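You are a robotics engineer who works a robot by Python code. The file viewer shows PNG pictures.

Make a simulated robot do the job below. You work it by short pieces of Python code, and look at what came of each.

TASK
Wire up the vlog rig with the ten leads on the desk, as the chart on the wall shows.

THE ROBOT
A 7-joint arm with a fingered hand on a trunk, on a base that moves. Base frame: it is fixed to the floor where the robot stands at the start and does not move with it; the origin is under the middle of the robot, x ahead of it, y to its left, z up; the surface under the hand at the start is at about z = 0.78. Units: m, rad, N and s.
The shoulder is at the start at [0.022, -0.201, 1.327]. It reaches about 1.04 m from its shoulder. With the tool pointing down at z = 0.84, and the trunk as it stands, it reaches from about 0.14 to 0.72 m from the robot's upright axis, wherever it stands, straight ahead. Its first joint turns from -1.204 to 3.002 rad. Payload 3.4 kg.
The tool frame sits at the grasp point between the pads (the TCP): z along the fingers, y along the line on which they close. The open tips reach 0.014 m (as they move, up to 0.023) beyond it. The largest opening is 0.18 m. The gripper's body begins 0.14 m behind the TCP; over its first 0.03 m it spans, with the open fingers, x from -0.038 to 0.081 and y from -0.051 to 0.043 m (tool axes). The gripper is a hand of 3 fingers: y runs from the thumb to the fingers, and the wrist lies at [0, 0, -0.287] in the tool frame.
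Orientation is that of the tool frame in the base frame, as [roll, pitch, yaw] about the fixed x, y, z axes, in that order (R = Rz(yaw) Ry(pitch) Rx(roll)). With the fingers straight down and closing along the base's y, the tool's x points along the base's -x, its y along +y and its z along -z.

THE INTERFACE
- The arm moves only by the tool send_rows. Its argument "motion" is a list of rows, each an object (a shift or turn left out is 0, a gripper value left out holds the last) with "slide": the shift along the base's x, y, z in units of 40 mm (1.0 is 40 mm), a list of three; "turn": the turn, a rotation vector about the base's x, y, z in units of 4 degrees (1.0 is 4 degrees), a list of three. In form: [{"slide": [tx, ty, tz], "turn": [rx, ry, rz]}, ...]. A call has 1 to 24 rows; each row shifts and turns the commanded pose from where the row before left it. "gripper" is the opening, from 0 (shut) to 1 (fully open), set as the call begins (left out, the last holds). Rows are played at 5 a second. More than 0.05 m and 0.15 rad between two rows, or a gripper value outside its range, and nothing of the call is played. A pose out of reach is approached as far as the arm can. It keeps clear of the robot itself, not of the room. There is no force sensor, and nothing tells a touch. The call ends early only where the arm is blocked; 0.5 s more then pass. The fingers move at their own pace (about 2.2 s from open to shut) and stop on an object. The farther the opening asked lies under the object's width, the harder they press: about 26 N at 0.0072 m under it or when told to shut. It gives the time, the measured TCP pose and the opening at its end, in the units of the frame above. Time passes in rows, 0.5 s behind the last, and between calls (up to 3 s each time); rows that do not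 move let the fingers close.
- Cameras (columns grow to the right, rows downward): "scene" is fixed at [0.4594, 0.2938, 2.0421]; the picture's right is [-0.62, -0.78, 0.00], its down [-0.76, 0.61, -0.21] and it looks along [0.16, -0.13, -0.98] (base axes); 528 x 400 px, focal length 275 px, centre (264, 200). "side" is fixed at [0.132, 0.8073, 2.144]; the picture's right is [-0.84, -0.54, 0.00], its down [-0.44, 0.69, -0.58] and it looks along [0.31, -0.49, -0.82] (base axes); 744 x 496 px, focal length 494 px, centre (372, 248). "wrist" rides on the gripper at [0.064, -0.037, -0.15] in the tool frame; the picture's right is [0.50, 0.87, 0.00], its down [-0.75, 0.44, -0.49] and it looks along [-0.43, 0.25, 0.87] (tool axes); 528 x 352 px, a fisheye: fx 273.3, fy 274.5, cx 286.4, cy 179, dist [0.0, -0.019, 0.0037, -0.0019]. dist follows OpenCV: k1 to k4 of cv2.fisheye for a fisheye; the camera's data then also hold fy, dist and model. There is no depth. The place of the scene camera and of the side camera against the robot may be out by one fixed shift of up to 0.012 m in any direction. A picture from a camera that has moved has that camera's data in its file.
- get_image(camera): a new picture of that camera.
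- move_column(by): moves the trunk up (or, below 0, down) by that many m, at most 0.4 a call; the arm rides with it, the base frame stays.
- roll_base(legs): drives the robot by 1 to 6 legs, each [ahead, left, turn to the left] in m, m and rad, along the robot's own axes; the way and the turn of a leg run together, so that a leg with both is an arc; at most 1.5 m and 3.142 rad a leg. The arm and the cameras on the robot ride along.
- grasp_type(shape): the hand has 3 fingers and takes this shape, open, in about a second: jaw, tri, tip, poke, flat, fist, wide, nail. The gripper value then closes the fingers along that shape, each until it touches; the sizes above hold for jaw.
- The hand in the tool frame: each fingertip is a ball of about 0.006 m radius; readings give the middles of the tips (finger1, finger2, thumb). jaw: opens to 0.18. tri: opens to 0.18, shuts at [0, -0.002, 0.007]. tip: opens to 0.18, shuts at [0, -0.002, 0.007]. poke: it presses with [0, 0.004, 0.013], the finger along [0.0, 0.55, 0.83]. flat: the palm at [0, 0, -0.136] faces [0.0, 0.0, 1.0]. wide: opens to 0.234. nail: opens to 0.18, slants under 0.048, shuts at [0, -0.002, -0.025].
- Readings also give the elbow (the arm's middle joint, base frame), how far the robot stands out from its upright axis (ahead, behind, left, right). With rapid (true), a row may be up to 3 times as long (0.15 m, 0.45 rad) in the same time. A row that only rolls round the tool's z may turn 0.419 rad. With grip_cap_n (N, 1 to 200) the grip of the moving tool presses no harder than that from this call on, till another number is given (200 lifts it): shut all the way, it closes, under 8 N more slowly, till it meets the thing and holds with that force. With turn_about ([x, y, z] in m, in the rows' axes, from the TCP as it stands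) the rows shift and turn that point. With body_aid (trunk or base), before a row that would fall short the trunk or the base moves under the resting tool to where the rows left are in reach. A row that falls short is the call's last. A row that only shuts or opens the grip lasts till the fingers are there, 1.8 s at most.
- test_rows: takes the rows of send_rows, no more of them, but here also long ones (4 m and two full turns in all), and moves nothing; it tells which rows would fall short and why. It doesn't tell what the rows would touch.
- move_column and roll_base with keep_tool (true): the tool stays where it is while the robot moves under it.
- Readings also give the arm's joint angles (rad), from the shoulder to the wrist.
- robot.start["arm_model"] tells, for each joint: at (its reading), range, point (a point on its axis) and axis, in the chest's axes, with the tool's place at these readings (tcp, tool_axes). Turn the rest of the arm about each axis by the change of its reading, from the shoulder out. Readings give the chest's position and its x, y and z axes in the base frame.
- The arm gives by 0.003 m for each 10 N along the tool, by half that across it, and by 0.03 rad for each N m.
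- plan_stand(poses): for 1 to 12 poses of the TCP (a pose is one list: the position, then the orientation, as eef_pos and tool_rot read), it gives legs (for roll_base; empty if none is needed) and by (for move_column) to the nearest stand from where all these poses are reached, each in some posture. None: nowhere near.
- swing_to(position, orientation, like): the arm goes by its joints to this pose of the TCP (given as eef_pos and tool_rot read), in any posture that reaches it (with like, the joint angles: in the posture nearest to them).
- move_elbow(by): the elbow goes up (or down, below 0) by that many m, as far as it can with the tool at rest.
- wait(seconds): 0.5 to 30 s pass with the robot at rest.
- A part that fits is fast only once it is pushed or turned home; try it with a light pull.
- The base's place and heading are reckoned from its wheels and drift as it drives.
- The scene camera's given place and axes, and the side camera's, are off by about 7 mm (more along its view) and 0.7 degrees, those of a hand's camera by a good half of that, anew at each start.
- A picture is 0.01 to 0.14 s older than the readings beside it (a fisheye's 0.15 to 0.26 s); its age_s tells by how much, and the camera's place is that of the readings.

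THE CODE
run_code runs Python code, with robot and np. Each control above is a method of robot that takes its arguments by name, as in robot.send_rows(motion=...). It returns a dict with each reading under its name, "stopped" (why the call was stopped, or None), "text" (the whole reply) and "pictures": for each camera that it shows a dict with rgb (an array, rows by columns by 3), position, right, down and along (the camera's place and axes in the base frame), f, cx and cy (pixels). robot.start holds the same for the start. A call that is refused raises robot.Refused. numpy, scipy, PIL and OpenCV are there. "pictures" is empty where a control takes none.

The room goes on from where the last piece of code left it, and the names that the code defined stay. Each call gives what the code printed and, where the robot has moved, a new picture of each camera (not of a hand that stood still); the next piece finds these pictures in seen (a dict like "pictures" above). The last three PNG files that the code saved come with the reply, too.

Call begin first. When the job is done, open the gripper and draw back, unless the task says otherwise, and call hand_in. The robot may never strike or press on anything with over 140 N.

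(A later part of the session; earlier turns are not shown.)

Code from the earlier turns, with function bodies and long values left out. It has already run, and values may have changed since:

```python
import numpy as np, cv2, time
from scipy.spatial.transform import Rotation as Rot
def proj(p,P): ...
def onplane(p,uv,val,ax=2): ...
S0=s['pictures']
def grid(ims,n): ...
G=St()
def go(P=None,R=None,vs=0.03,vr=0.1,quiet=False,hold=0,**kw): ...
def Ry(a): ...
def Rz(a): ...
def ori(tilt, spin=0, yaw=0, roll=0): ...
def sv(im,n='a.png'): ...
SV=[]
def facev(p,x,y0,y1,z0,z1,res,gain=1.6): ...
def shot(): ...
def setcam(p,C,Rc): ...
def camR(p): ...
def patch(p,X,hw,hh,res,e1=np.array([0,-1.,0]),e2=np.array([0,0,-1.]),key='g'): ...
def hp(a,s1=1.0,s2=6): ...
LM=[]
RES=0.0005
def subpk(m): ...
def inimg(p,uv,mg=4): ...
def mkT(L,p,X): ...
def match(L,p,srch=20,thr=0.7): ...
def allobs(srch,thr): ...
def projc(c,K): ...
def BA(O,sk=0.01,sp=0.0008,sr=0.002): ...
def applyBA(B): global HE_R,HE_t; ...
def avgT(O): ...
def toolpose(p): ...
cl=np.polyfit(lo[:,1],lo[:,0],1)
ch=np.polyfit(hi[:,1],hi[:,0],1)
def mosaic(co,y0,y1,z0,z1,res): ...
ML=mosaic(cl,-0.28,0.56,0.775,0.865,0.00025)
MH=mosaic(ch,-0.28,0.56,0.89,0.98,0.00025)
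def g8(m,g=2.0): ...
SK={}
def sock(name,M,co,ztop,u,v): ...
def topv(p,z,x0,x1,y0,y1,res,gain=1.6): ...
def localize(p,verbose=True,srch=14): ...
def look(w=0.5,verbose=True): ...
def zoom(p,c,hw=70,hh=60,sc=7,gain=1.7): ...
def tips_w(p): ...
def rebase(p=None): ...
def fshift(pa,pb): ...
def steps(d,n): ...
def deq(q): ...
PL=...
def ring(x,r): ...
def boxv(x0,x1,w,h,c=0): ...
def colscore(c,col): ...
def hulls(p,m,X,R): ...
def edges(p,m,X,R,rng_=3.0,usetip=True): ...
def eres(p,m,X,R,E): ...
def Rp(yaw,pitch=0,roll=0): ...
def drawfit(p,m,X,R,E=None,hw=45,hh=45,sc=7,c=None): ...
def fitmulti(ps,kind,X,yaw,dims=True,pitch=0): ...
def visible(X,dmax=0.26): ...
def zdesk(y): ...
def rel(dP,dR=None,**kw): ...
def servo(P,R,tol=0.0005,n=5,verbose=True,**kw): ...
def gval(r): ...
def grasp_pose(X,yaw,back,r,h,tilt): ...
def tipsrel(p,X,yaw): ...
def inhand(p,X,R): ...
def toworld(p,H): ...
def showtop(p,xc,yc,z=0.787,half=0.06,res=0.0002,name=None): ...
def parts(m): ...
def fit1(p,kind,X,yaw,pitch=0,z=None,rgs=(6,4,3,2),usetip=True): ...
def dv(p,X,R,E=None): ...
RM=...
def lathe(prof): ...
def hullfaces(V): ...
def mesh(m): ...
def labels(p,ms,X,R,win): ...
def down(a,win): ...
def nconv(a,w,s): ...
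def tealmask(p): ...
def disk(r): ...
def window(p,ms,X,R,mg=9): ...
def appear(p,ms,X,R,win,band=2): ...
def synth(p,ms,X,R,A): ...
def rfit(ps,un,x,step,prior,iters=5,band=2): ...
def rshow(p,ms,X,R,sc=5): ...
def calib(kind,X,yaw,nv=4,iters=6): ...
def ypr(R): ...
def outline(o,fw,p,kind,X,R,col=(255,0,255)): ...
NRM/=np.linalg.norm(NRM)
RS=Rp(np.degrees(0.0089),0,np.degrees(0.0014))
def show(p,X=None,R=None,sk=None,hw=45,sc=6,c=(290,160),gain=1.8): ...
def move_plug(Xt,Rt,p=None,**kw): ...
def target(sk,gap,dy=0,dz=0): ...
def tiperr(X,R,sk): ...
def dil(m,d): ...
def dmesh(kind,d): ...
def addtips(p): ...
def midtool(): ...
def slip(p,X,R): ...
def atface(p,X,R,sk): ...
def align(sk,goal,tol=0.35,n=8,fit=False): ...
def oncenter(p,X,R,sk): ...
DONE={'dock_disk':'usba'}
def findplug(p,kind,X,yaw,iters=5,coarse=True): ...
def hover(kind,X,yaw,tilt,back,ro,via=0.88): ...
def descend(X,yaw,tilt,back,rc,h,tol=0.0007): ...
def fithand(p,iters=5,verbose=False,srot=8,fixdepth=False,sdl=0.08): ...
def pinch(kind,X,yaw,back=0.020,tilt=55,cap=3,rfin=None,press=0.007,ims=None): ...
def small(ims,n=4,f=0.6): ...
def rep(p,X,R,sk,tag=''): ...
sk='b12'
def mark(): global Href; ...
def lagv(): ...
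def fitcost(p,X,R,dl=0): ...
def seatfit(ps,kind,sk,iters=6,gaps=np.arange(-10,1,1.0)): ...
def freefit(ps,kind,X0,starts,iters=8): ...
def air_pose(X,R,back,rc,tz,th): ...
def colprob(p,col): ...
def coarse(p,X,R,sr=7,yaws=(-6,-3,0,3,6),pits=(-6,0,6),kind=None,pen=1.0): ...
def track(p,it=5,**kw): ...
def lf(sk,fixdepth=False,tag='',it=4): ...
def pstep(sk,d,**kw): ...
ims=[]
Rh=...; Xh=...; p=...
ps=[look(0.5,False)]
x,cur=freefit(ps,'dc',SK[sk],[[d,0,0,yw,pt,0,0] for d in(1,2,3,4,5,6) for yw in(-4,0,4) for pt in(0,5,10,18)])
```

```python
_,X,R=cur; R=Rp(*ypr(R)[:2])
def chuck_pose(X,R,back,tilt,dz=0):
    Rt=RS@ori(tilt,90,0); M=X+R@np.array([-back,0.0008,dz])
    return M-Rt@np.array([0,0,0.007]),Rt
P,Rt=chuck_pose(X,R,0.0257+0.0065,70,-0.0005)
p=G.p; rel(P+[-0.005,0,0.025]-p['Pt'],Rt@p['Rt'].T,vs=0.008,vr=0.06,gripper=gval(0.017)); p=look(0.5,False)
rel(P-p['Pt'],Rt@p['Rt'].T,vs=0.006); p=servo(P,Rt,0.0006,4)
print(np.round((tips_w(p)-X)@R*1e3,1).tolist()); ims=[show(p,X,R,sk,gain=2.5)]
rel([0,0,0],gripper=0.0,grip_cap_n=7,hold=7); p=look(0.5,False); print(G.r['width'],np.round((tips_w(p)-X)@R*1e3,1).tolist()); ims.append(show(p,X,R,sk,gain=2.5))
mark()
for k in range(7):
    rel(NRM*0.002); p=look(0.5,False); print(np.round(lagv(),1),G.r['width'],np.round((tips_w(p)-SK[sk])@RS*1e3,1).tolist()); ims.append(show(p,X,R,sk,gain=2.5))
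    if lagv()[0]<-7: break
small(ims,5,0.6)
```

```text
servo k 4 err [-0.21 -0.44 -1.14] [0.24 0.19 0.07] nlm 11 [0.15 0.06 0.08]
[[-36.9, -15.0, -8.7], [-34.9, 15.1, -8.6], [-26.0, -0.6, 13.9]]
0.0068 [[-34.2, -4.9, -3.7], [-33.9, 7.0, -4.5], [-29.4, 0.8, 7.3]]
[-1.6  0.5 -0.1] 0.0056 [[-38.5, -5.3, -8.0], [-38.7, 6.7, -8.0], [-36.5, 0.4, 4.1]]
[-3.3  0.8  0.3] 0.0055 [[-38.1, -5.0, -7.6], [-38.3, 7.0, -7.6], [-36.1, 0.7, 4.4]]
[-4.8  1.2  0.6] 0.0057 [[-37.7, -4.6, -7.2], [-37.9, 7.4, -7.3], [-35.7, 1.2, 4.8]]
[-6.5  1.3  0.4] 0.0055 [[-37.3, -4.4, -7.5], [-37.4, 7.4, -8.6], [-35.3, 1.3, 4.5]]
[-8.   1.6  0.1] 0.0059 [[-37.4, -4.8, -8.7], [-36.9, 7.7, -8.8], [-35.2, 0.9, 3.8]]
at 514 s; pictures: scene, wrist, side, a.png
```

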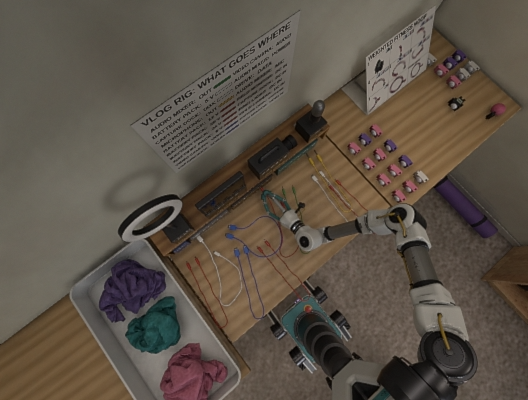

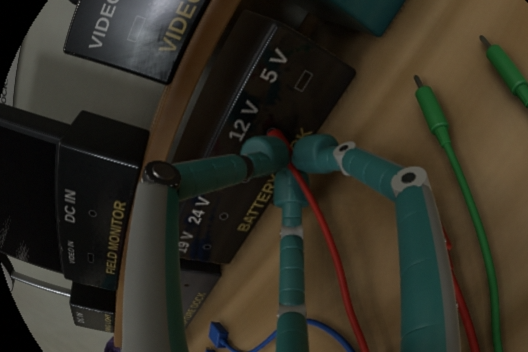

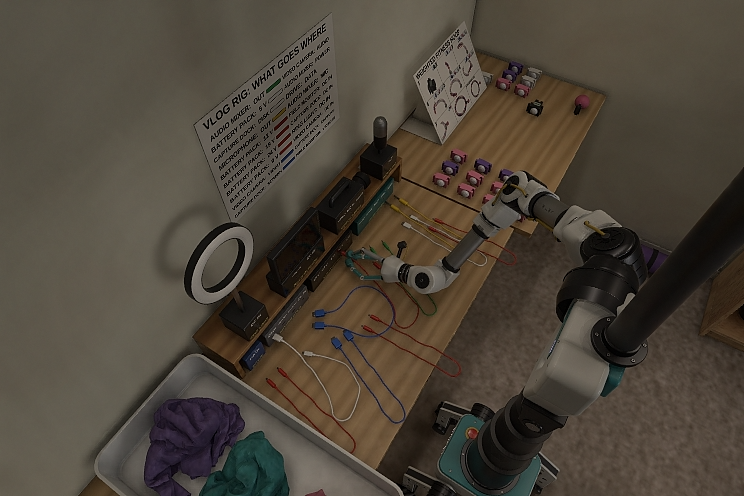

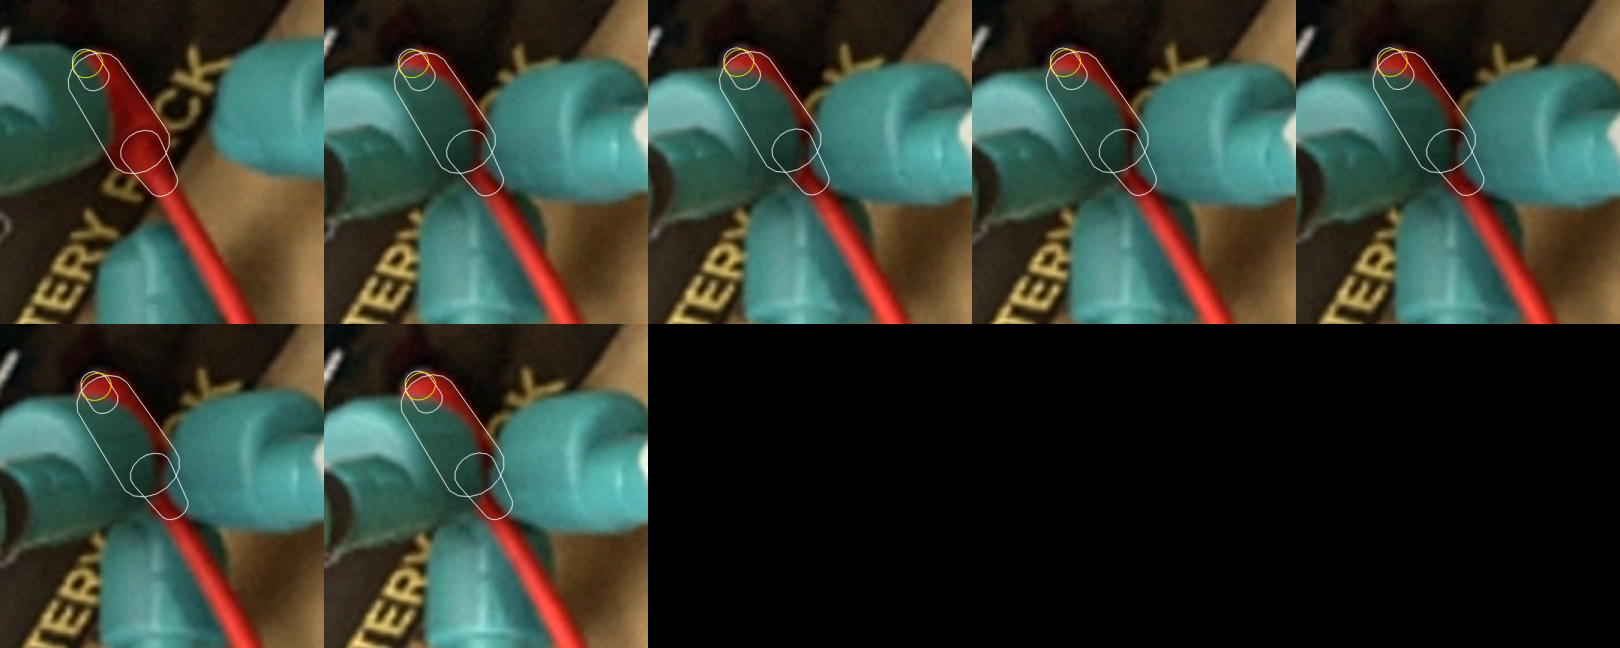

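```python
def cen(p): return (tips_w(p).mean(0)-SK[sk])@RS*1e3
ims=[]
for d in [[-5,0,0],[0,-0.5,2],[0,0,1.6],[2,0,0],[2,0,0],[2,0,0],[2,0,0],[2,0,0]]:
    rel(RS@np.array(d)*1e-3); p=look(0.5,False); print(d,np.round(lagv(),1),G.r['width'],np.round(cen(p),1),np.round(np.degrees(Rot.from_matrix(p['Rt']@G.R.T).as_rotvec()),2)); ims.append(show(p,None,None,sk,gain=2.5))
    if lagv()[0]<-7.5: break
small(ims,5,0.6)
```

```text
[-5, 0, 0] [-3.4  1.2  0.8] 0.0056 [-36.8   1.   -3.2] [-0.2  -0.33 -0.25]
[0, -0.5, 2] [-3.3  1.6 -0.1] 0.0054 [-36.7   0.8  -2.1] [-0.22 -0.26 -0.24]
[0, 0, 1.6] [-3.1  1.6 -0.6] 0.0046 [-36.1   0.6  -0.5] [-0.23 -0.25 -0.21]
[2, 0, 0] [-4.7  1.5 -0.6] 0.0055 [-36.1   1.2  -1.5] [-0.19 -0.14 -0.04]
[2, 0, 0] [-3.4  1.7 -0.2] 0.0051 [-32.7   1.2  -0.6] [-0.2  -0.15 -0.1 ]
[2, 0, 0] [-4.6  1.8 -0.1] 0.0053 [-32.1   1.5  -0.7] [-0.2  -0.12 -0.07]
[2, 0, 0] [-6.3  1.7 -0. ] 0.0058 [-32.1   1.3  -0.7] [-0.18 -0.11 -0.02]
[2, 0, 0] [-7.9  1.2  0.1] 0.0058 [-31.7   0.7  -0.6] [-0.21 -0.17 -0.03]
at 523 s; pictures: scene, wrist, side, a.png
```

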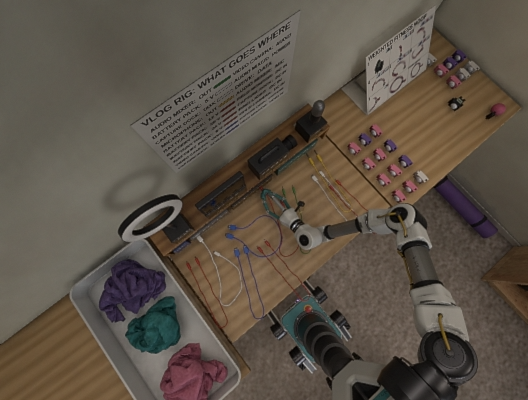

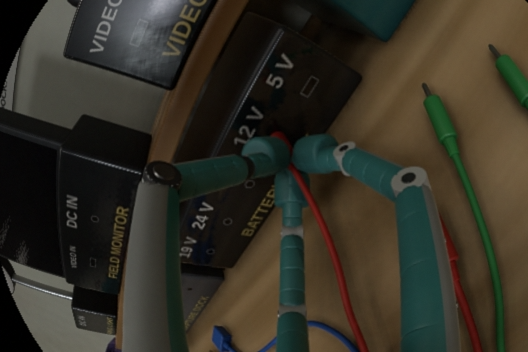

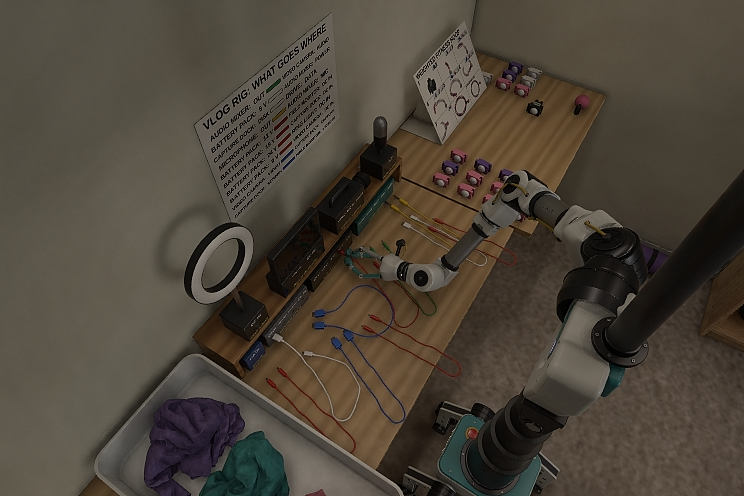

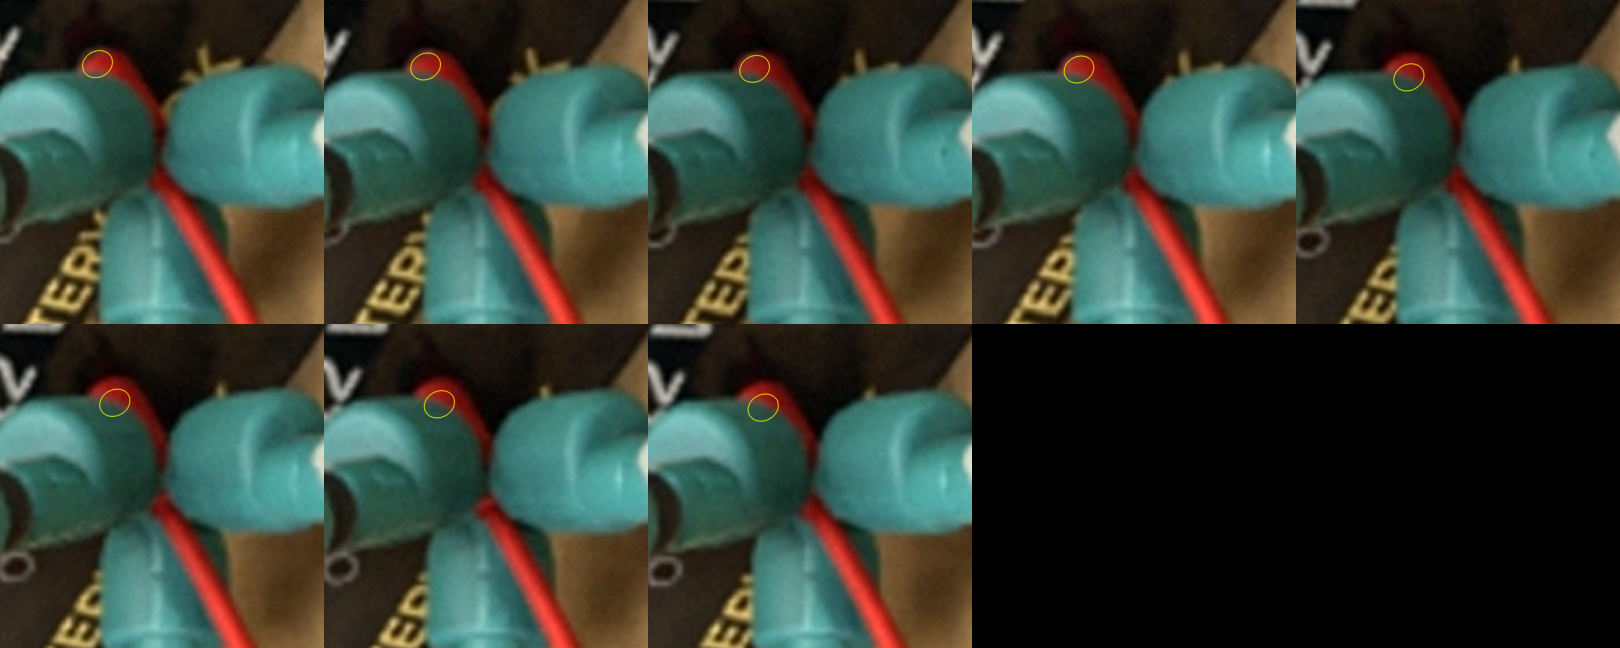

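```python
for d in [-5,-3,-1.5,-1,-1,-1]:
    rel(NRM*d*1e-3); p=look(0.5,False); print(d,np.round(lagv(),1),G.r['width'],np.round(cen(p),1),np.round((p['Pt']-SK[sk])@RS*1e3,2))
    if lagv()[0]>2.2 or cen(p)[0]<-35: break
ims=[show(p,None,None,sk,gain=2.5)]
for d in [4,3,2,-6]:
    rel(NRM*d*1e-3); p=look(0.5,False); print(d,np.round(lagv(),1),G.r['width'],np.round(cen(p),1),np.round((p['Pt']-SK[sk])@RS*1e3,2))
ims+=[show(p,None,None,sk,gain=2.5)]
rel([0,0,0],gripper=gval(0.019),hold=2,grip_cap_n=200); ps=[]
rel([-0.004,0,0.02],vs=0.008); rel([-0.005,0,0.0],Ry(15),vs=0.008); ps.append(look(0.5,False))
rel([-0.015,0.05,0.015],vs=0.015); ps.append(look(0.5,False))
x,cur=seatfit(ps,'dc',sk)
small(ims+[show(q,cur[1],cur[2],sk,c=proj(q,cur[1]-0.008*NRM)[0],gain=3) for q in ps],4,0.75)
```

```text
-5 [-3.4  1.3  0.1] 0.0054 [-31.3   0.2  -0.5] [-37.91   0.55   2.4 ]
-3 [-0.7  1.1 -0.2] 0.005 [-31.4   0.   -0.1] [-38.22   0.37   2.13]
-1.5 [ 0.6  1.  -0.3] 0.0046 [-31.6  -0.   -0.2] [-38.47   0.31   2.05]
-1 [ 1.1  1.  -0.4] 0.0046 [-32.1  -0.1  -0.4] [-38.91   0.25   1.9 ]
-1 [ 1.5  1.  -0.7] 0.0048 [-32.4   0.2   0. ] [-39.49   0.26   1.59]
-1 [ 2.2  1.2 -0.4] 0.0044 [-32.7   0.5   0.1] [-39.87   0.51   1.95]
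4 [-1.3  1.7 -0.7] 0.0054 [-32.5   0.9   0.3] [-39.36   0.96   1.61]
3 [-3.9  2.  -0.6] 0.0054 [-32.3   0.5   0.4] [-38.98   1.26   1.74]
2 [-5.7  2.1 -0.4] 0.0058 [-32.3   0.8   0.2] [-38.76   1.35   1.93]
-6 [-0.3  1.6  0.1] 0.0051 [-32.8   0.2   0.9] [-39.29   0.9    2.39]
b12 body front (gap,y,z) [-0.37  0.25  0.17] ypr [-0.1 -2.5  0. ] dl 0.18 cost 0.19
at 540 s; pictures: scene, wrist, side, a.png
```

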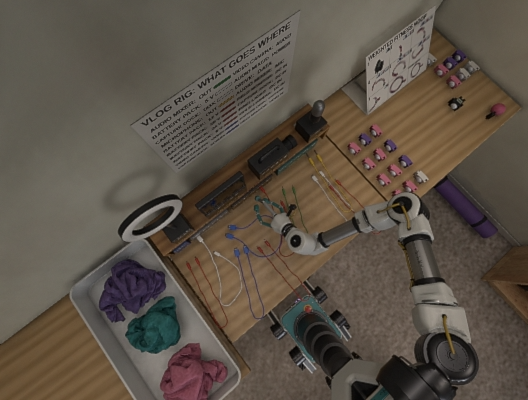

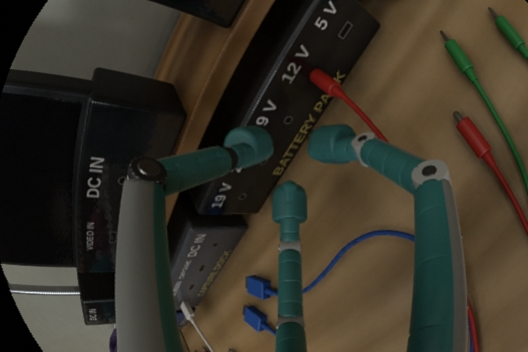

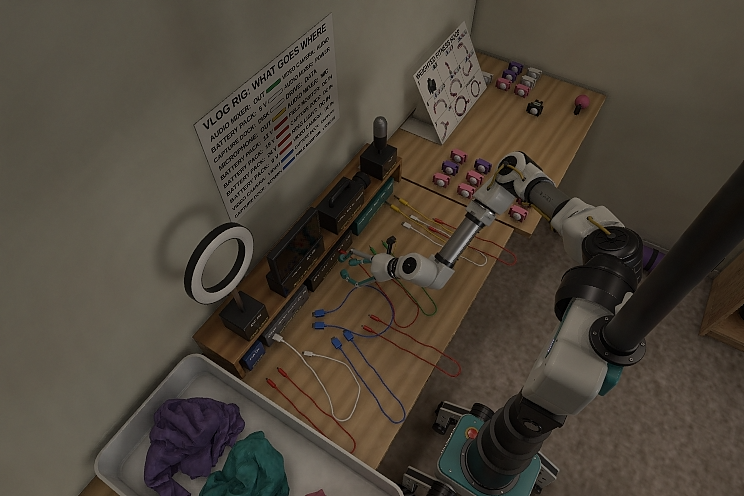

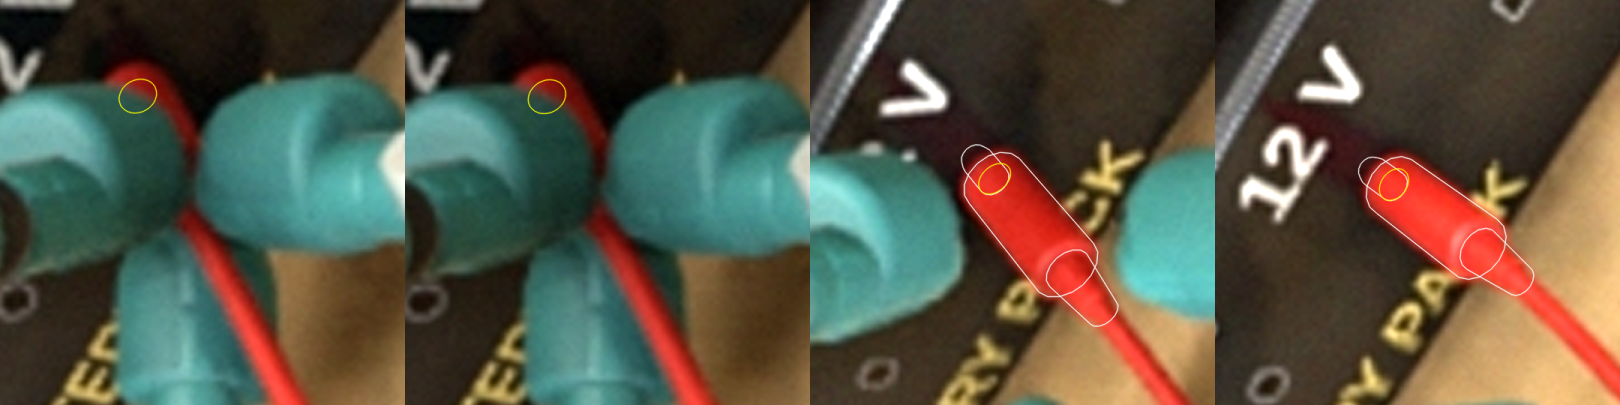

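```python
DONE['b12']='dc'
def sidemap(name='b.png'):
    p=robot.get_image(camera='side')['pictures']['side']; q=dict(p); q['position']=p['position']+SIDEOFF
    o=topv(q,0.784,0.18,0.80,-0.34,0.62,0.0007,1.7)
    for v in np.arange(0.2,0.8,0.1):
        j=int(round((0.80-v)/0.0007)); cv2.line(o,(0,j),(12,j),(255,255,255),1); cv2.putText(o,'%d'%round(v*1e3),(14,j+4),0,0.45,(255,255,255),1)
    for v in np.arange(-0.3,0.61,0.1):
        j=int(round((0.62-v)/0.0007)); cv2.line(o,(j,0),(j,12),(255,255,255),1); cv2.putText(o,'%d'%round(v*1e3),(j-10,26),0,0.45,(255,255,255),1)
    sv(o,name)
SIDEOFF=np.array([-0.009,0.008,0.0])
rebase(); go([0.58,0.12,0.93],ori(50,90,0),quiet=True); go([0.50,-0.30,1.05],ori(40,90,0),quiet=True,vs=0.04); G.p=look()
sidemap('a.png')
```

```text
loc n 3 med 0.03 vs reading [-0.4 -0.2 -0.4 -0.5  1.1 -0. ] sd [0.56 0.44 0.52] vs cmd [-3.05 -0.04  0.93] [ 0.09 -0.37  0.29]
at 545 s; pictures: scene, wrist, side, a.png
```

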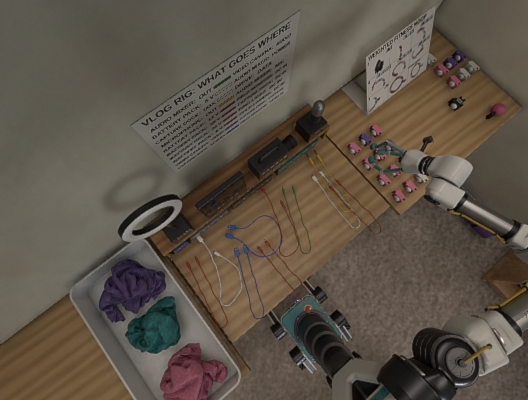

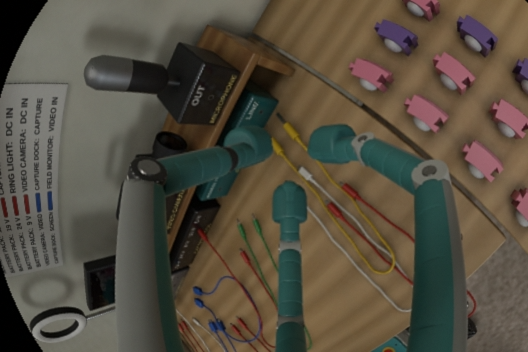

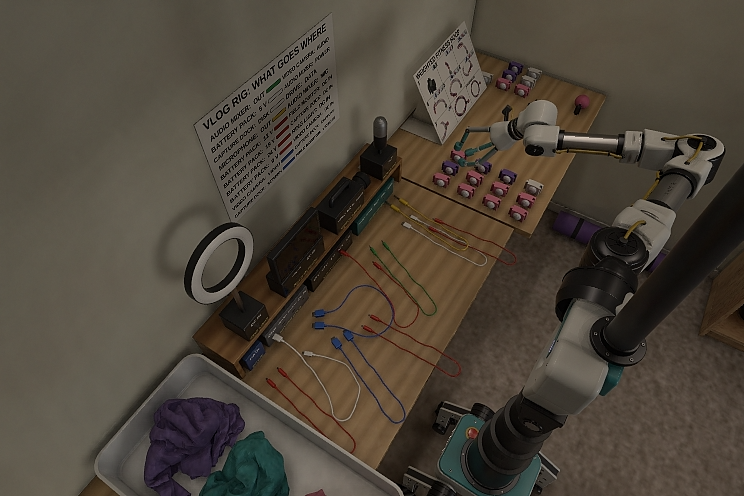

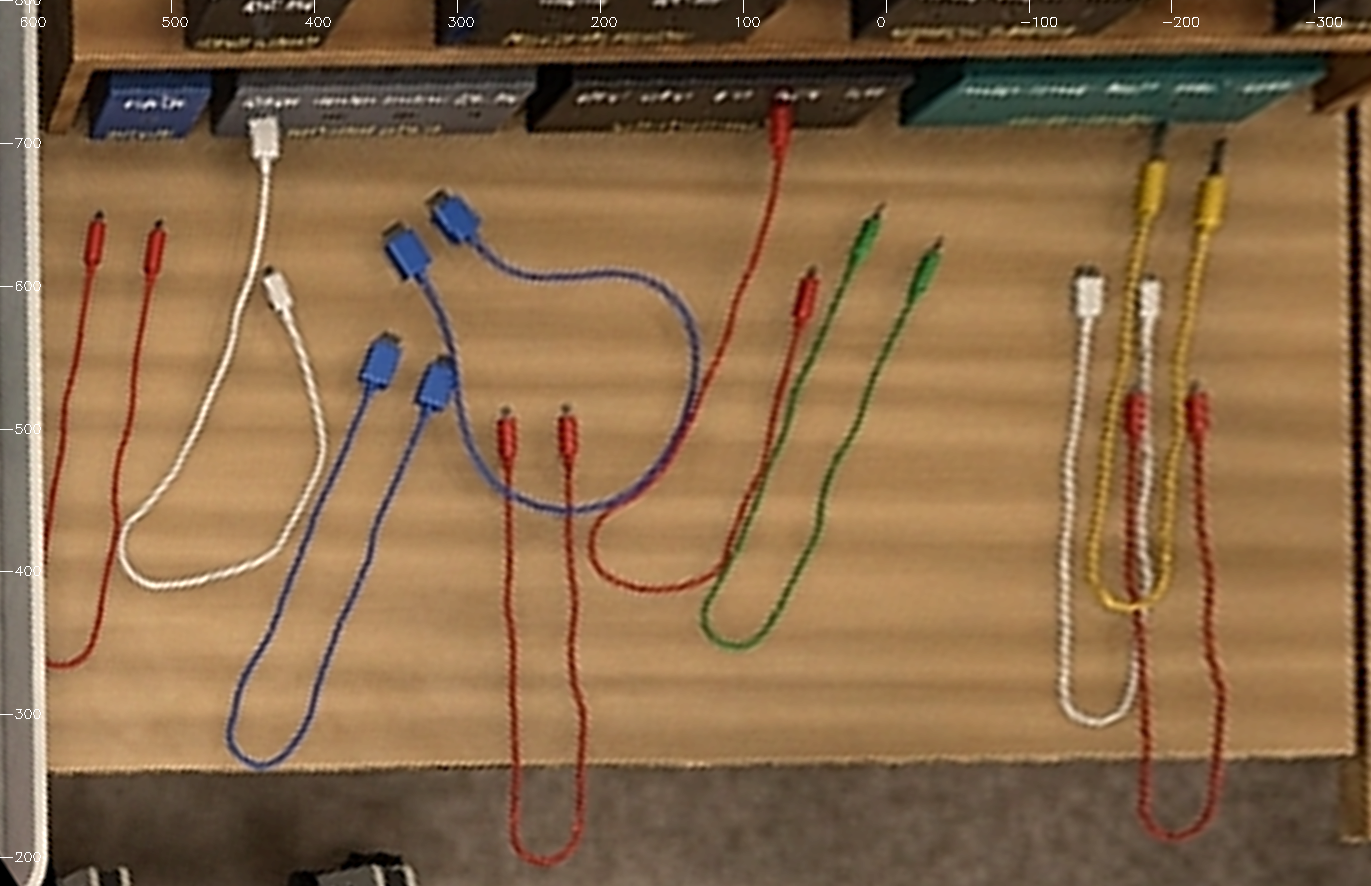

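```python
ims=[]
for i in [6,24,25,31]:
    p=SV[i]; o=np.clip(cv2.resize(p['rgb'],None,fx=1.5,fy=1.5,interpolation=cv2.INTER_CUBIC)*1.7,0,255).astype(np.uint8)
    for (y,z),col in {(0.62,0.93):(255,0,0),(0.62,0.98):(0,255,0),(0.65,0.93):(0,128,255),(0.65,0.98):(255,255,0)}.items():
        q=proj(p,np.c_[np.linspace(0.3,0.85,30),np.full(30,y),np.full(30,z)])*1.5
        for u in q: cv2.circle(o,tuple(np.round(u).astype(int)),1,col,-1)
    ims.append(o)
sv(grid(ims,2))
# rim line from the two fixed cameras
for z in [0.86,0.9,0.93,0.96,1.0]:
    a=onplane(S0['side'],[(205,358),(400,490)],z)+SIDEOFF; b=onplane(S0['scene'],[(150,243),(239,362)],z)+[-0.009,-0.02,0]
    print(z,np.round(a[:,:2],3).tolist(),np.round(b[:,:2],3).tolist())
```

```text
0.86 [[0.799, 0.612], [0.179, 0.606]] [[0.802, 0.613], [0.202, 0.597]]
0.9 [[0.778, 0.618], [0.177, 0.613]] [[0.791, 0.601], [0.21, 0.586]]
0.93 [[0.762, 0.623], [0.176, 0.617]] [[0.782, 0.592], [0.217, 0.578]]
0.96 [[0.746, 0.627], [0.174, 0.622]] [[0.773, 0.584], [0.223, 0.569]]
1.0 [[0.725, 0.634], [0.173, 0.629]] [[0.761, 0.572], [0.231, 0.559]]
at 545 s; pictures: a.png
```

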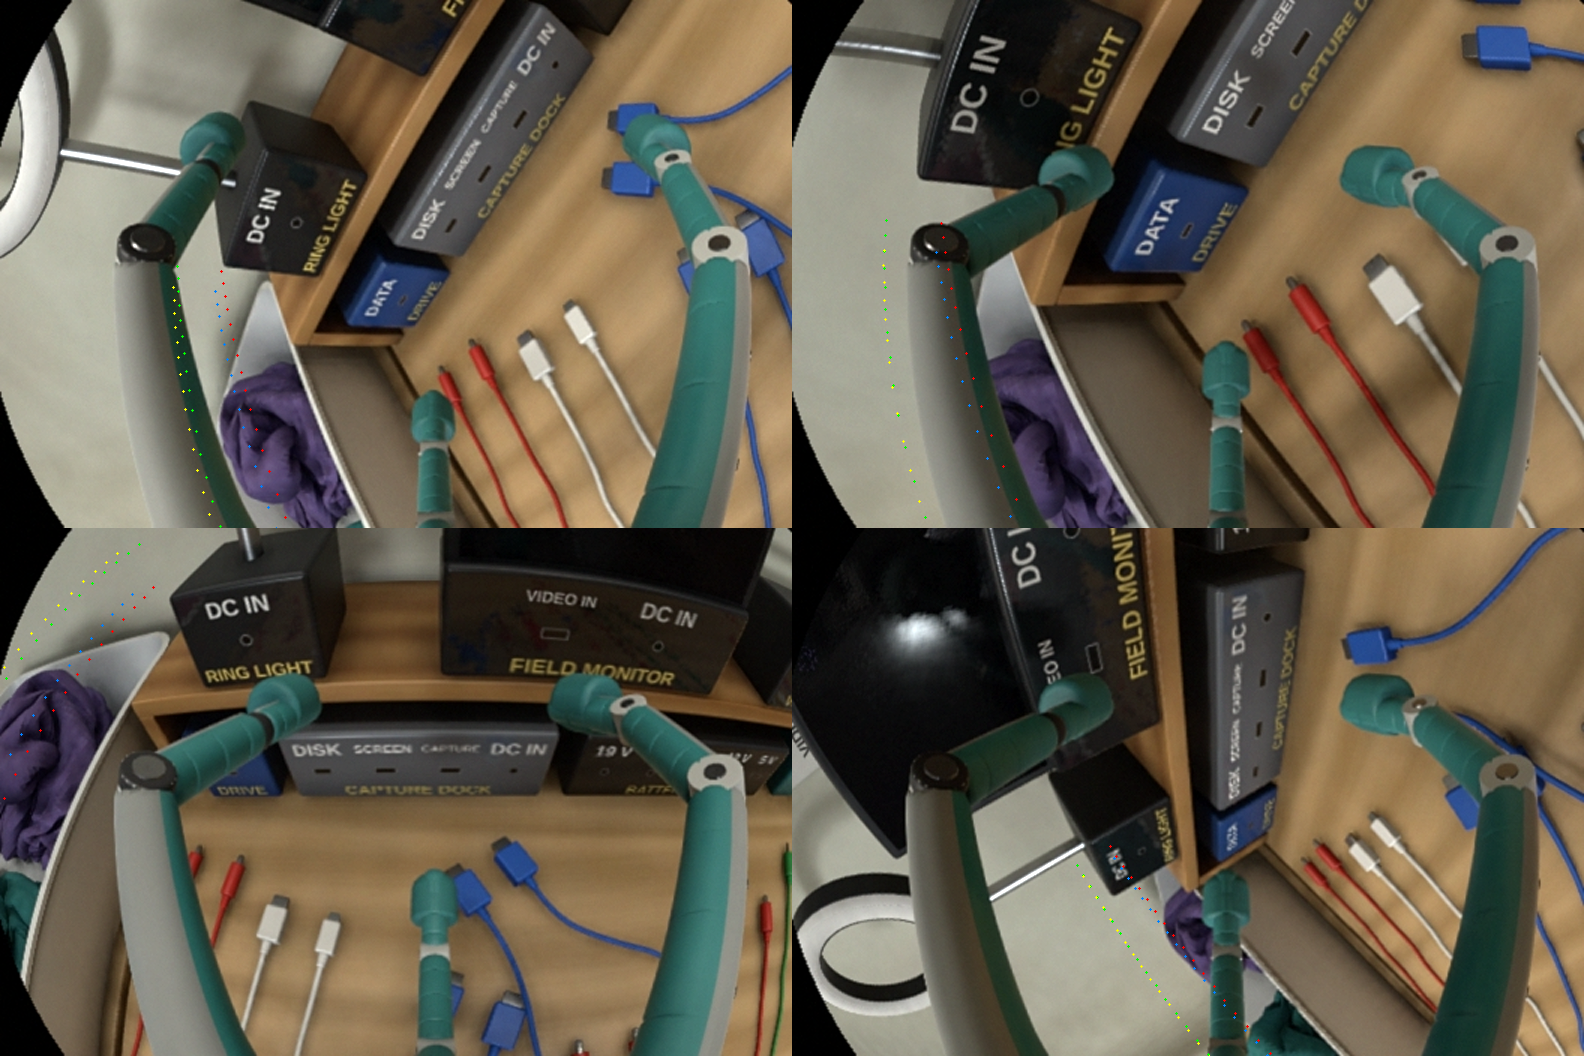

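```python
def RC(kind): return (PL[kind]['W']/2+4.8)/0.866*1e-3
def travel(P,R,z=0.90,g=None,vs=0.035):
    kw={} if g is None else dict(gripper=g)
    G.p=look(0.5,False) if np.linalg.norm(np.array(G.r['eef_pos'])-G.p['Pt'])>0.004 else G.p; rebase()
    if G.P[2]<z-0.01 or G.P[0]>0.645:
        if not go([min(G.P[0],0.64),G.P[1],max(z,G.P[2])],quiet=True,vs=0.02): return False
    if not go([min(P[0],0.64),P[1],max(z,P[2])],R,quiet=True,vs=vs,**kw): return False
    return go(P,R,quiet=True,vs=0.02)
def hover(kind,X,yaw,tilt=55,back=0.020,z=0.90,hy=None):
    G.kind=kind; P,R=grasp_pose(X,yaw if hy is None else hy,back,RC(kind),0.028,tilt)
    P=P+R[:,0]*0.006
    assert travel(P,R,z,gval(RC(kind)+0.010))
    p=look(0.5,False); X=np.array([X[0],X[1],zdesk(X[1])+PL[kind]['hc']*1e-3])
    X2,R2=coarse(p,X,Rp(yaw),14,(-15,-10,-5,0,5,10,15),(0,),pen=0.3); X2=onplane(p,proj(p,X2),X[2])[0]
    X,yaw=findplug(p,kind,X2,ypr(R2)[0],7,False); print('found',np.round(X*1e3,1),round(yaw,1),'cost %.2f nlm %d'%(G.cost,p['nlm']),np.round(p['sd'],2),G.r['joint angles'])
    return X,yaw
def pinch(kind,X,yaw,back=0.020,tilt=55,cap=3,rfin=None,press=0.006,ims=None,hy=None,ro=0.0045):
    G.kind=kind; rc=RC(kind); rfin=rfin or rc-0.001; G.dl=G.dl0=0
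    dyw=0 if hy is None else hy-yaw
    def desc(X,yaw,h,tol,n):
        M=X-Rz(yaw)[:,0]*back+Rz(yaw)[:,1]*0.0005; P,R=grasp_pose(M,yaw+dyw,0,rc,h,tilt); p=G.p
        rel(P-p['Pt'],R@p['Rt'].T,vs=0.008); return servo(P,R,tol,n,False)
    rel([0,0,0],gripper=gval(rc+ro),grip_cap_n=200)
    p=desc(X,yaw,0.019,0.0015,2)
    p=desc(X,yaw,0.0095,0.0008,3); X,yaw=findplug(p,kind,X,yaw,coarse=False); print('down',tipsrel(p,X,yaw))
    if ims is not None: ims.append(show(p,X,Rp(yaw)))
    P=p['Pt'].copy(); P0=G.P.copy(); e=(Rp(yaw).T@(p['Pt']+p['Rt']@np.array([0,rc/2,0.007])-X))
    cor=Rp(yaw)@np.array([0,np.clip(0.0005-e[1],-0.002,0.002),0])+[0,0,np.clip(0.0095-PL[kind]['hc']*1e-3-e[2],-0.002,0.002)]
    rel(cor+[0,0,-press*0.6],gripper=gval(rc+0.002),hold=1,grip_cap_n=cap)
    rel([0,0,-press*0.4],gripper=gval(rfin),hold=6); p=look(0.5,False)
    X2,R2=coarse(p,X,Rp(yaw),5,(-6,-3,0,3,6),(0,)); X2=onplane(p,proj(p,X2),X[2])[0]
    Xf,yf=findplug(p,kind,X2,ypr(R2)[0],coarse=False); print('shut',G.r['width'],tipsrel(p,Xf,yf),np.round((Xf-X)@Rp(yaw)*1e3,2),round(yf-yaw,1),'lag',np.round((p['Pt']-P-G.P+P0)*1e3,1))
    if ims is not None: ims.append(show(p,Xf,Rp(yf)))
    G.H=inhand(p,Xf,Rp(yf)); G.ft=[[],[],[]]; G.tz=0.3 if RM[kind]['rnd'] else 0.8; G.ty=0.8; G.sy=0.3; G.sz=1.0
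    rel([0,0,0.014],vs=0.004); p=look(0.5,False); Xh,Rh=track(p,5); rep(p,Xh,Rh,'b12','lifted h=%.1f'%((Xh[2]-zdesk(Xh[1]))*1e3))
    if ims is not None: ims.append(show(p,Xh,Rh))
    return Xh,Rh
def carry(X,R,z=0.86,vs=0.015):
    p=G.p; Xh,Rh=toworld(p,G.H)
    if z>Xh[2]+0.003: rel([0,0,z-Xh[2]],vs=0.01)
    p=look(0.5,False); Xh,Rh=track(p,4)
    move_plug(np.array([X[0],X[1],max(z,X[2])]),R,vs=vs,vr=0.05); p=look(0.5,False); Xh,Rh=track(p,4)
    if X[2]<z-0.002: move_plug(np.array(X),R,vs=0.01); p=look(0.5,False); Xh,Rh=track(p,4)
    return p,Xh,Rh
def putdown(x,y,yaw,z=0.82):
    p,Xh,Rh=carry([x,y,zdesk(y)+0.014],Rp(yaw),z)
    move_plug(np.array([x,y,zdesk(y)+PL[G.kind]['hc']*1e-3+0.002]),Rp(yaw),vs=0.004)
    rel([0,0,0.0],gripper=gval(RC(G.kind)+0.004),hold=2,grip_cap_n=200); rel([0,0,0.03],vs=0.01); G.p=look(0.5,False)
X,yaw=hover('dc',[0.640,0.502],-7)
sv(grid([show(G.p,X,Rp(yaw),c=(300,170)),showtop(G.p,0.62,0.50,res=0.00022)],2))
```

```text
Traceback (most recent call last):
  File "code67", line 50, in <module>
    X,yaw=hover('dc',[0.640,0.502],-7)
          ~~~~~^^^^^^^^^^^^^^^^^^^^^^^
  File "code67", line 11, in hover
    G.kind=kind; P,R=grasp_pose(X,yaw if hy is None else hy,back,RC(kind),0.028,tilt)
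                     ~~~~~~~~~~^^^^^^^^^^^^^^^^^^^^^^^^^^^^^^^^^^^^^^^^^^^^^^^^^^^^^^
  File "code27", line 16, in grasp_pose
    M=np.array(X)-a*back; M[2]=zdesk(M[1])+h
      ~~~~~~~~~~~^~~~~~~
ValueError: operands could not be broadcast together with shapes (2,) (3,)
at 545 s; pictures: none, as the robot has not moved
```

```python
_hover=hover
def hover(kind,X,yaw,**kw): return _hover(kind,np.array([X[0],X[1],0.787]),yaw,**kw)
go([0.56,0.0,0.95],ori(55,90,0),quiet=True,vs=0.04); G.p=look(0.5,False)
X,yaw=hover('dc',[0.640,0.502],-7)
sv(grid([show(G.p,X,Rp(yaw),c=(300,170)),showtop(G.p,0.62,0.50,res=0.00022)],2))
```

```text
found [642.1 500.4 787.2] -8.7 cost 0.09 nlm 3 [0.18 0.16 0.17] [1.021, -0.182, -2.04, 1.199, 0.175, -1.428, -1.077]
at 553 s; pictures: scene, wrist, side, a.png
```

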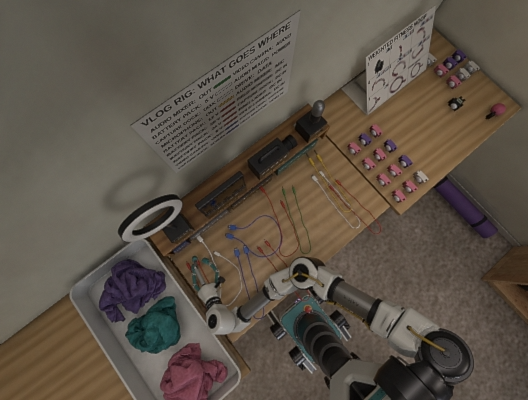

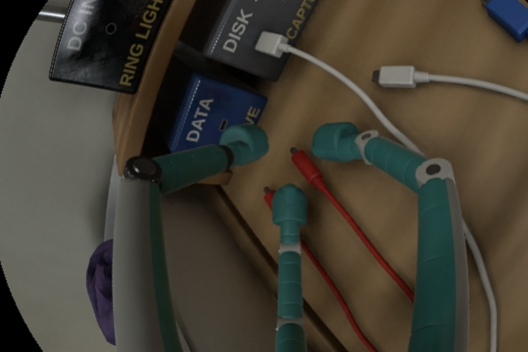

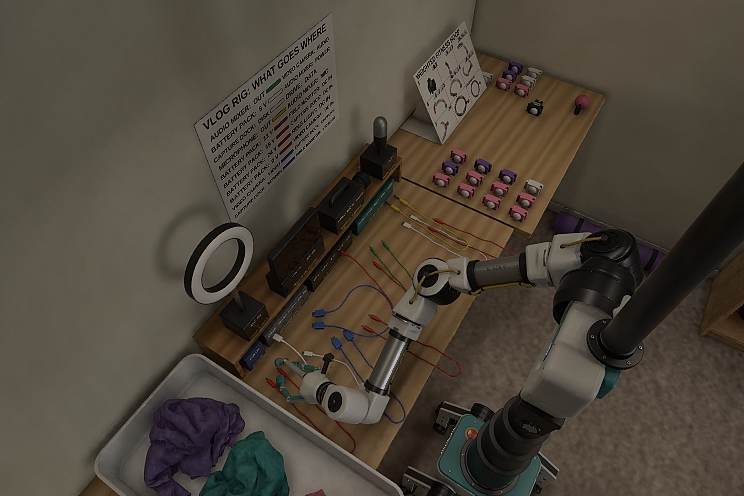

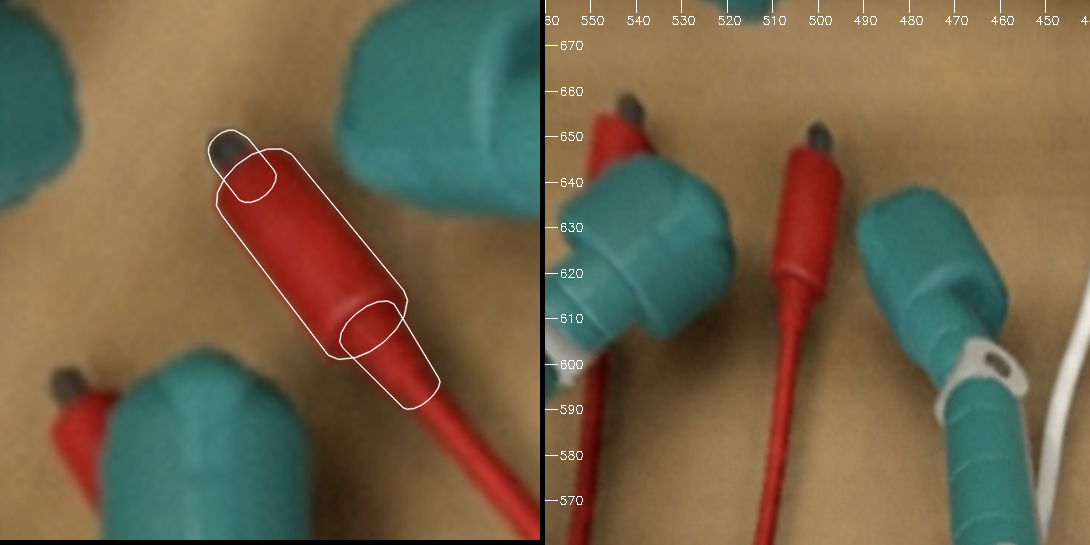

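```python
def mosT(M,ztop,y,z,hw,hh):
    g=cv2.cvtColor(M.astype(np.float32),cv2.COLOR_RGB2GRAY); a=np.arange(-hw-12,hw+13)*RES; b=np.arange(-hh-12,hh+13)*RES
    B_,A_=np.meshgrid(b,a,indexing='ij')
    o=cv2.remap(g,((0.56-y+A_)/0.00025).astype(np.float32),((ztop-z+B_)/0.00025).astype(np.float32),cv2.INTER_CUBIC,borderMode=cv2.BORDER_REPLICATE)
    return hp(o,1.0,8)[12:-12,12:-12]
LM0=list(LM); LM2=[]
rowsL=[(0.8400,[(108,268),(430,572),(610,775),(802,965),(996,1157),(1315,1440),(1490,1615),(1682,1775),(1842,1968),(2035,2128),(2338,2502),(2524,2687),(2725,2853),(2918,3028),(3087,3227)]),(0.7925,[(95,282),(555,835),(850,1020),(1497,1805),(1820,1958),(2587,2770),(2790,2988)])]
rowsH=[(0.9548,[(310,470),(1027,1190),(1308,1470),(1948,2110),(2148,2310),(2348,2510),(3126,3254)]),(0.907,[(238,368),(382,542),(1015,1186),(1203,1480),(1995,2180),(2198,2460),(3018,3355)])]
for M,ztop,co,rows in((ML,0.865,cl,rowsL),(MH,0.98,ch,rowsH)):
    for z,ws in rows:
        for u0,u1 in ws:
            n=max(1,int(round((u1-u0)/80)))
            for k in range(n):
                u=u0+(k+.5)*(u1-u0)/n; y=0.56-u*0.00025; hw=int((u1-u0)/n/4)+3
                LM2.append(dict(X=np.array([np.polyval(co,y)-0.0022*(z-(0.82 if ztop<0.9 else 0.93)),y,z]),hw=hw,hh=15,T=mosT(M,ztop,y,z,hw,15)))
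print(len(LM2)); pa=G.p['position'].copy()
LM=LM2; t0=time.time(); localize(G.p); print((G.p['position']-pa)*1e3,time.time()-t0)
for i in [16,19,23,24]:
    q=dict(SV[i]); q['P'],q['R']=q['Pc'],q['Rc']; localize(q); print((q['position']-SV[i]['position'])*1e3)
```

```text
77
loc n 10 med 0.08 vs reading [-0.5  0.3  0.3  2.5  0.2  1. ] sd [0.12 0.13 0.15] vs cmd [-0.29  0.17 -1.68] [ 0.08 -0.04  0.23]
[ 0.0327 -0.2338  0.0128] 0.0634765625
loc n 23 med 0.03 vs reading [ 0.2 -0.1 -0.7 -0.8  0.4 -0.4] sd [0.07 0.04 0.07] vs cmd [-0.8  -0.16 -4.04] [0.   0.07 0.01]
[ 0.0077 -0.0073 -0.0877]
loc n 27 med 0.05 vs reading [ 0.9 -0.1  0.4 -1.   0.2  0.7] sd [0.07 0.03 0.06] vs cmd [ 1.34  1.75 -0.28] [0.03 0.08 0.05]
[ 0.1318  0.0015 -0.0611]
loc n 19 med 0.05 vs reading [-0.4  0.2  0.2  0.8  0.1  0.4] sd [0.05 0.06 0.07] vs cmd [ 1.28  1.78 -0.11] [0.1  0.08 0.06]
[-0.0617 -0.1435 -0.0739]
loc n 16 med 0.04 vs reading [ 0.  -0.5 -0.   1.4  0.8  0.9] sd [0.06 0.04 0.04] vs cmd [ 1.85  0.93 -1.27] [0.15 0.14 0.09]
[ 0.0977 -0.0991 -0.022 ]
at 553 s; pictures: none, as the robot has not moved
```

```python
ims=[]; pinch('dc',X,yaw,ims=ims,rfin=0.011)
putdown(0.505,0.53,0)
small(ims,3,0.7)
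```

```text
down [[-20.8, -13.7, 2.1], [-20.6, 14.5, 1.6], [-6.8, 0.2, 22.1]]
shut 0.0137 [[-20.6, -11.0, 0.3], [-19.2, 11.5, 0.1], [-12.4, -0.4, 11.1]] [0.41 0.57 0.  ] -0.4 lag [-0.2  0.7  0.7]
lifted h=19.1 tip [-56.65 416.01 -15.5 ] ypr [-9.6  0.4 -0.1] mid [-19.7   0.6  -0.1] dl -0.07 cost 0.19 nlm 10 t 566
at 577 s; pictures: scene, wrist, side, a.png
```

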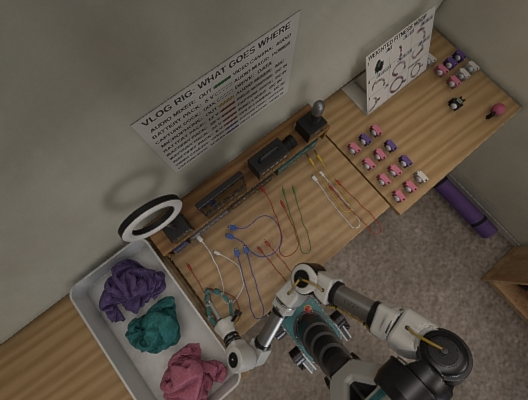

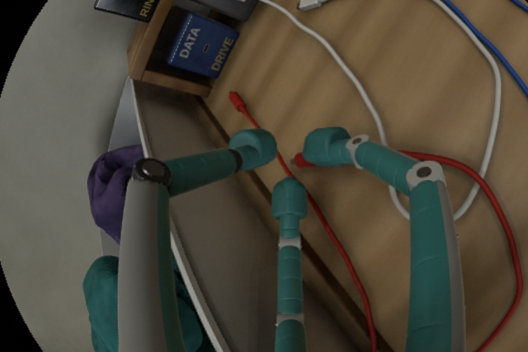

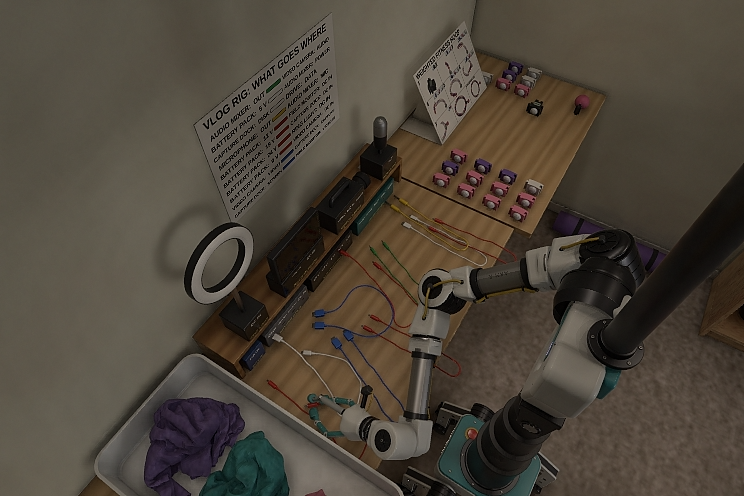

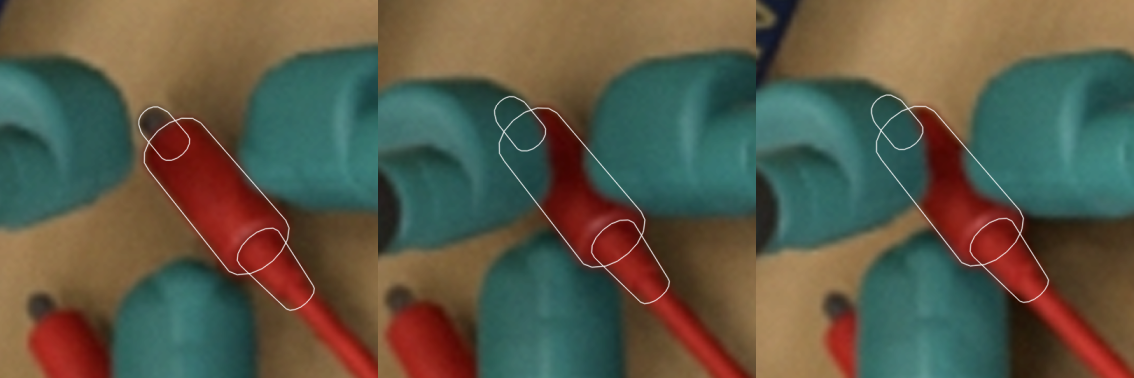

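```python
X,yaw=hover('usbc',[0.607,0.428],18,back=0.018)
sv(grid([show(G.p,X,Rp(yaw),c=(300,170)),showtop(G.p,0.59,0.43,res=0.00022)],2))
```

```text
found [611.7 419.6 785.1] 28.2 cost 0.45 nlm 17 [0.07 0.09 0.13] [1.126, 0.258, -2.15, 1.658, -0.133, -1.131, -1.155]
at 582 s; pictures: scene, wrist, side, a.png
```

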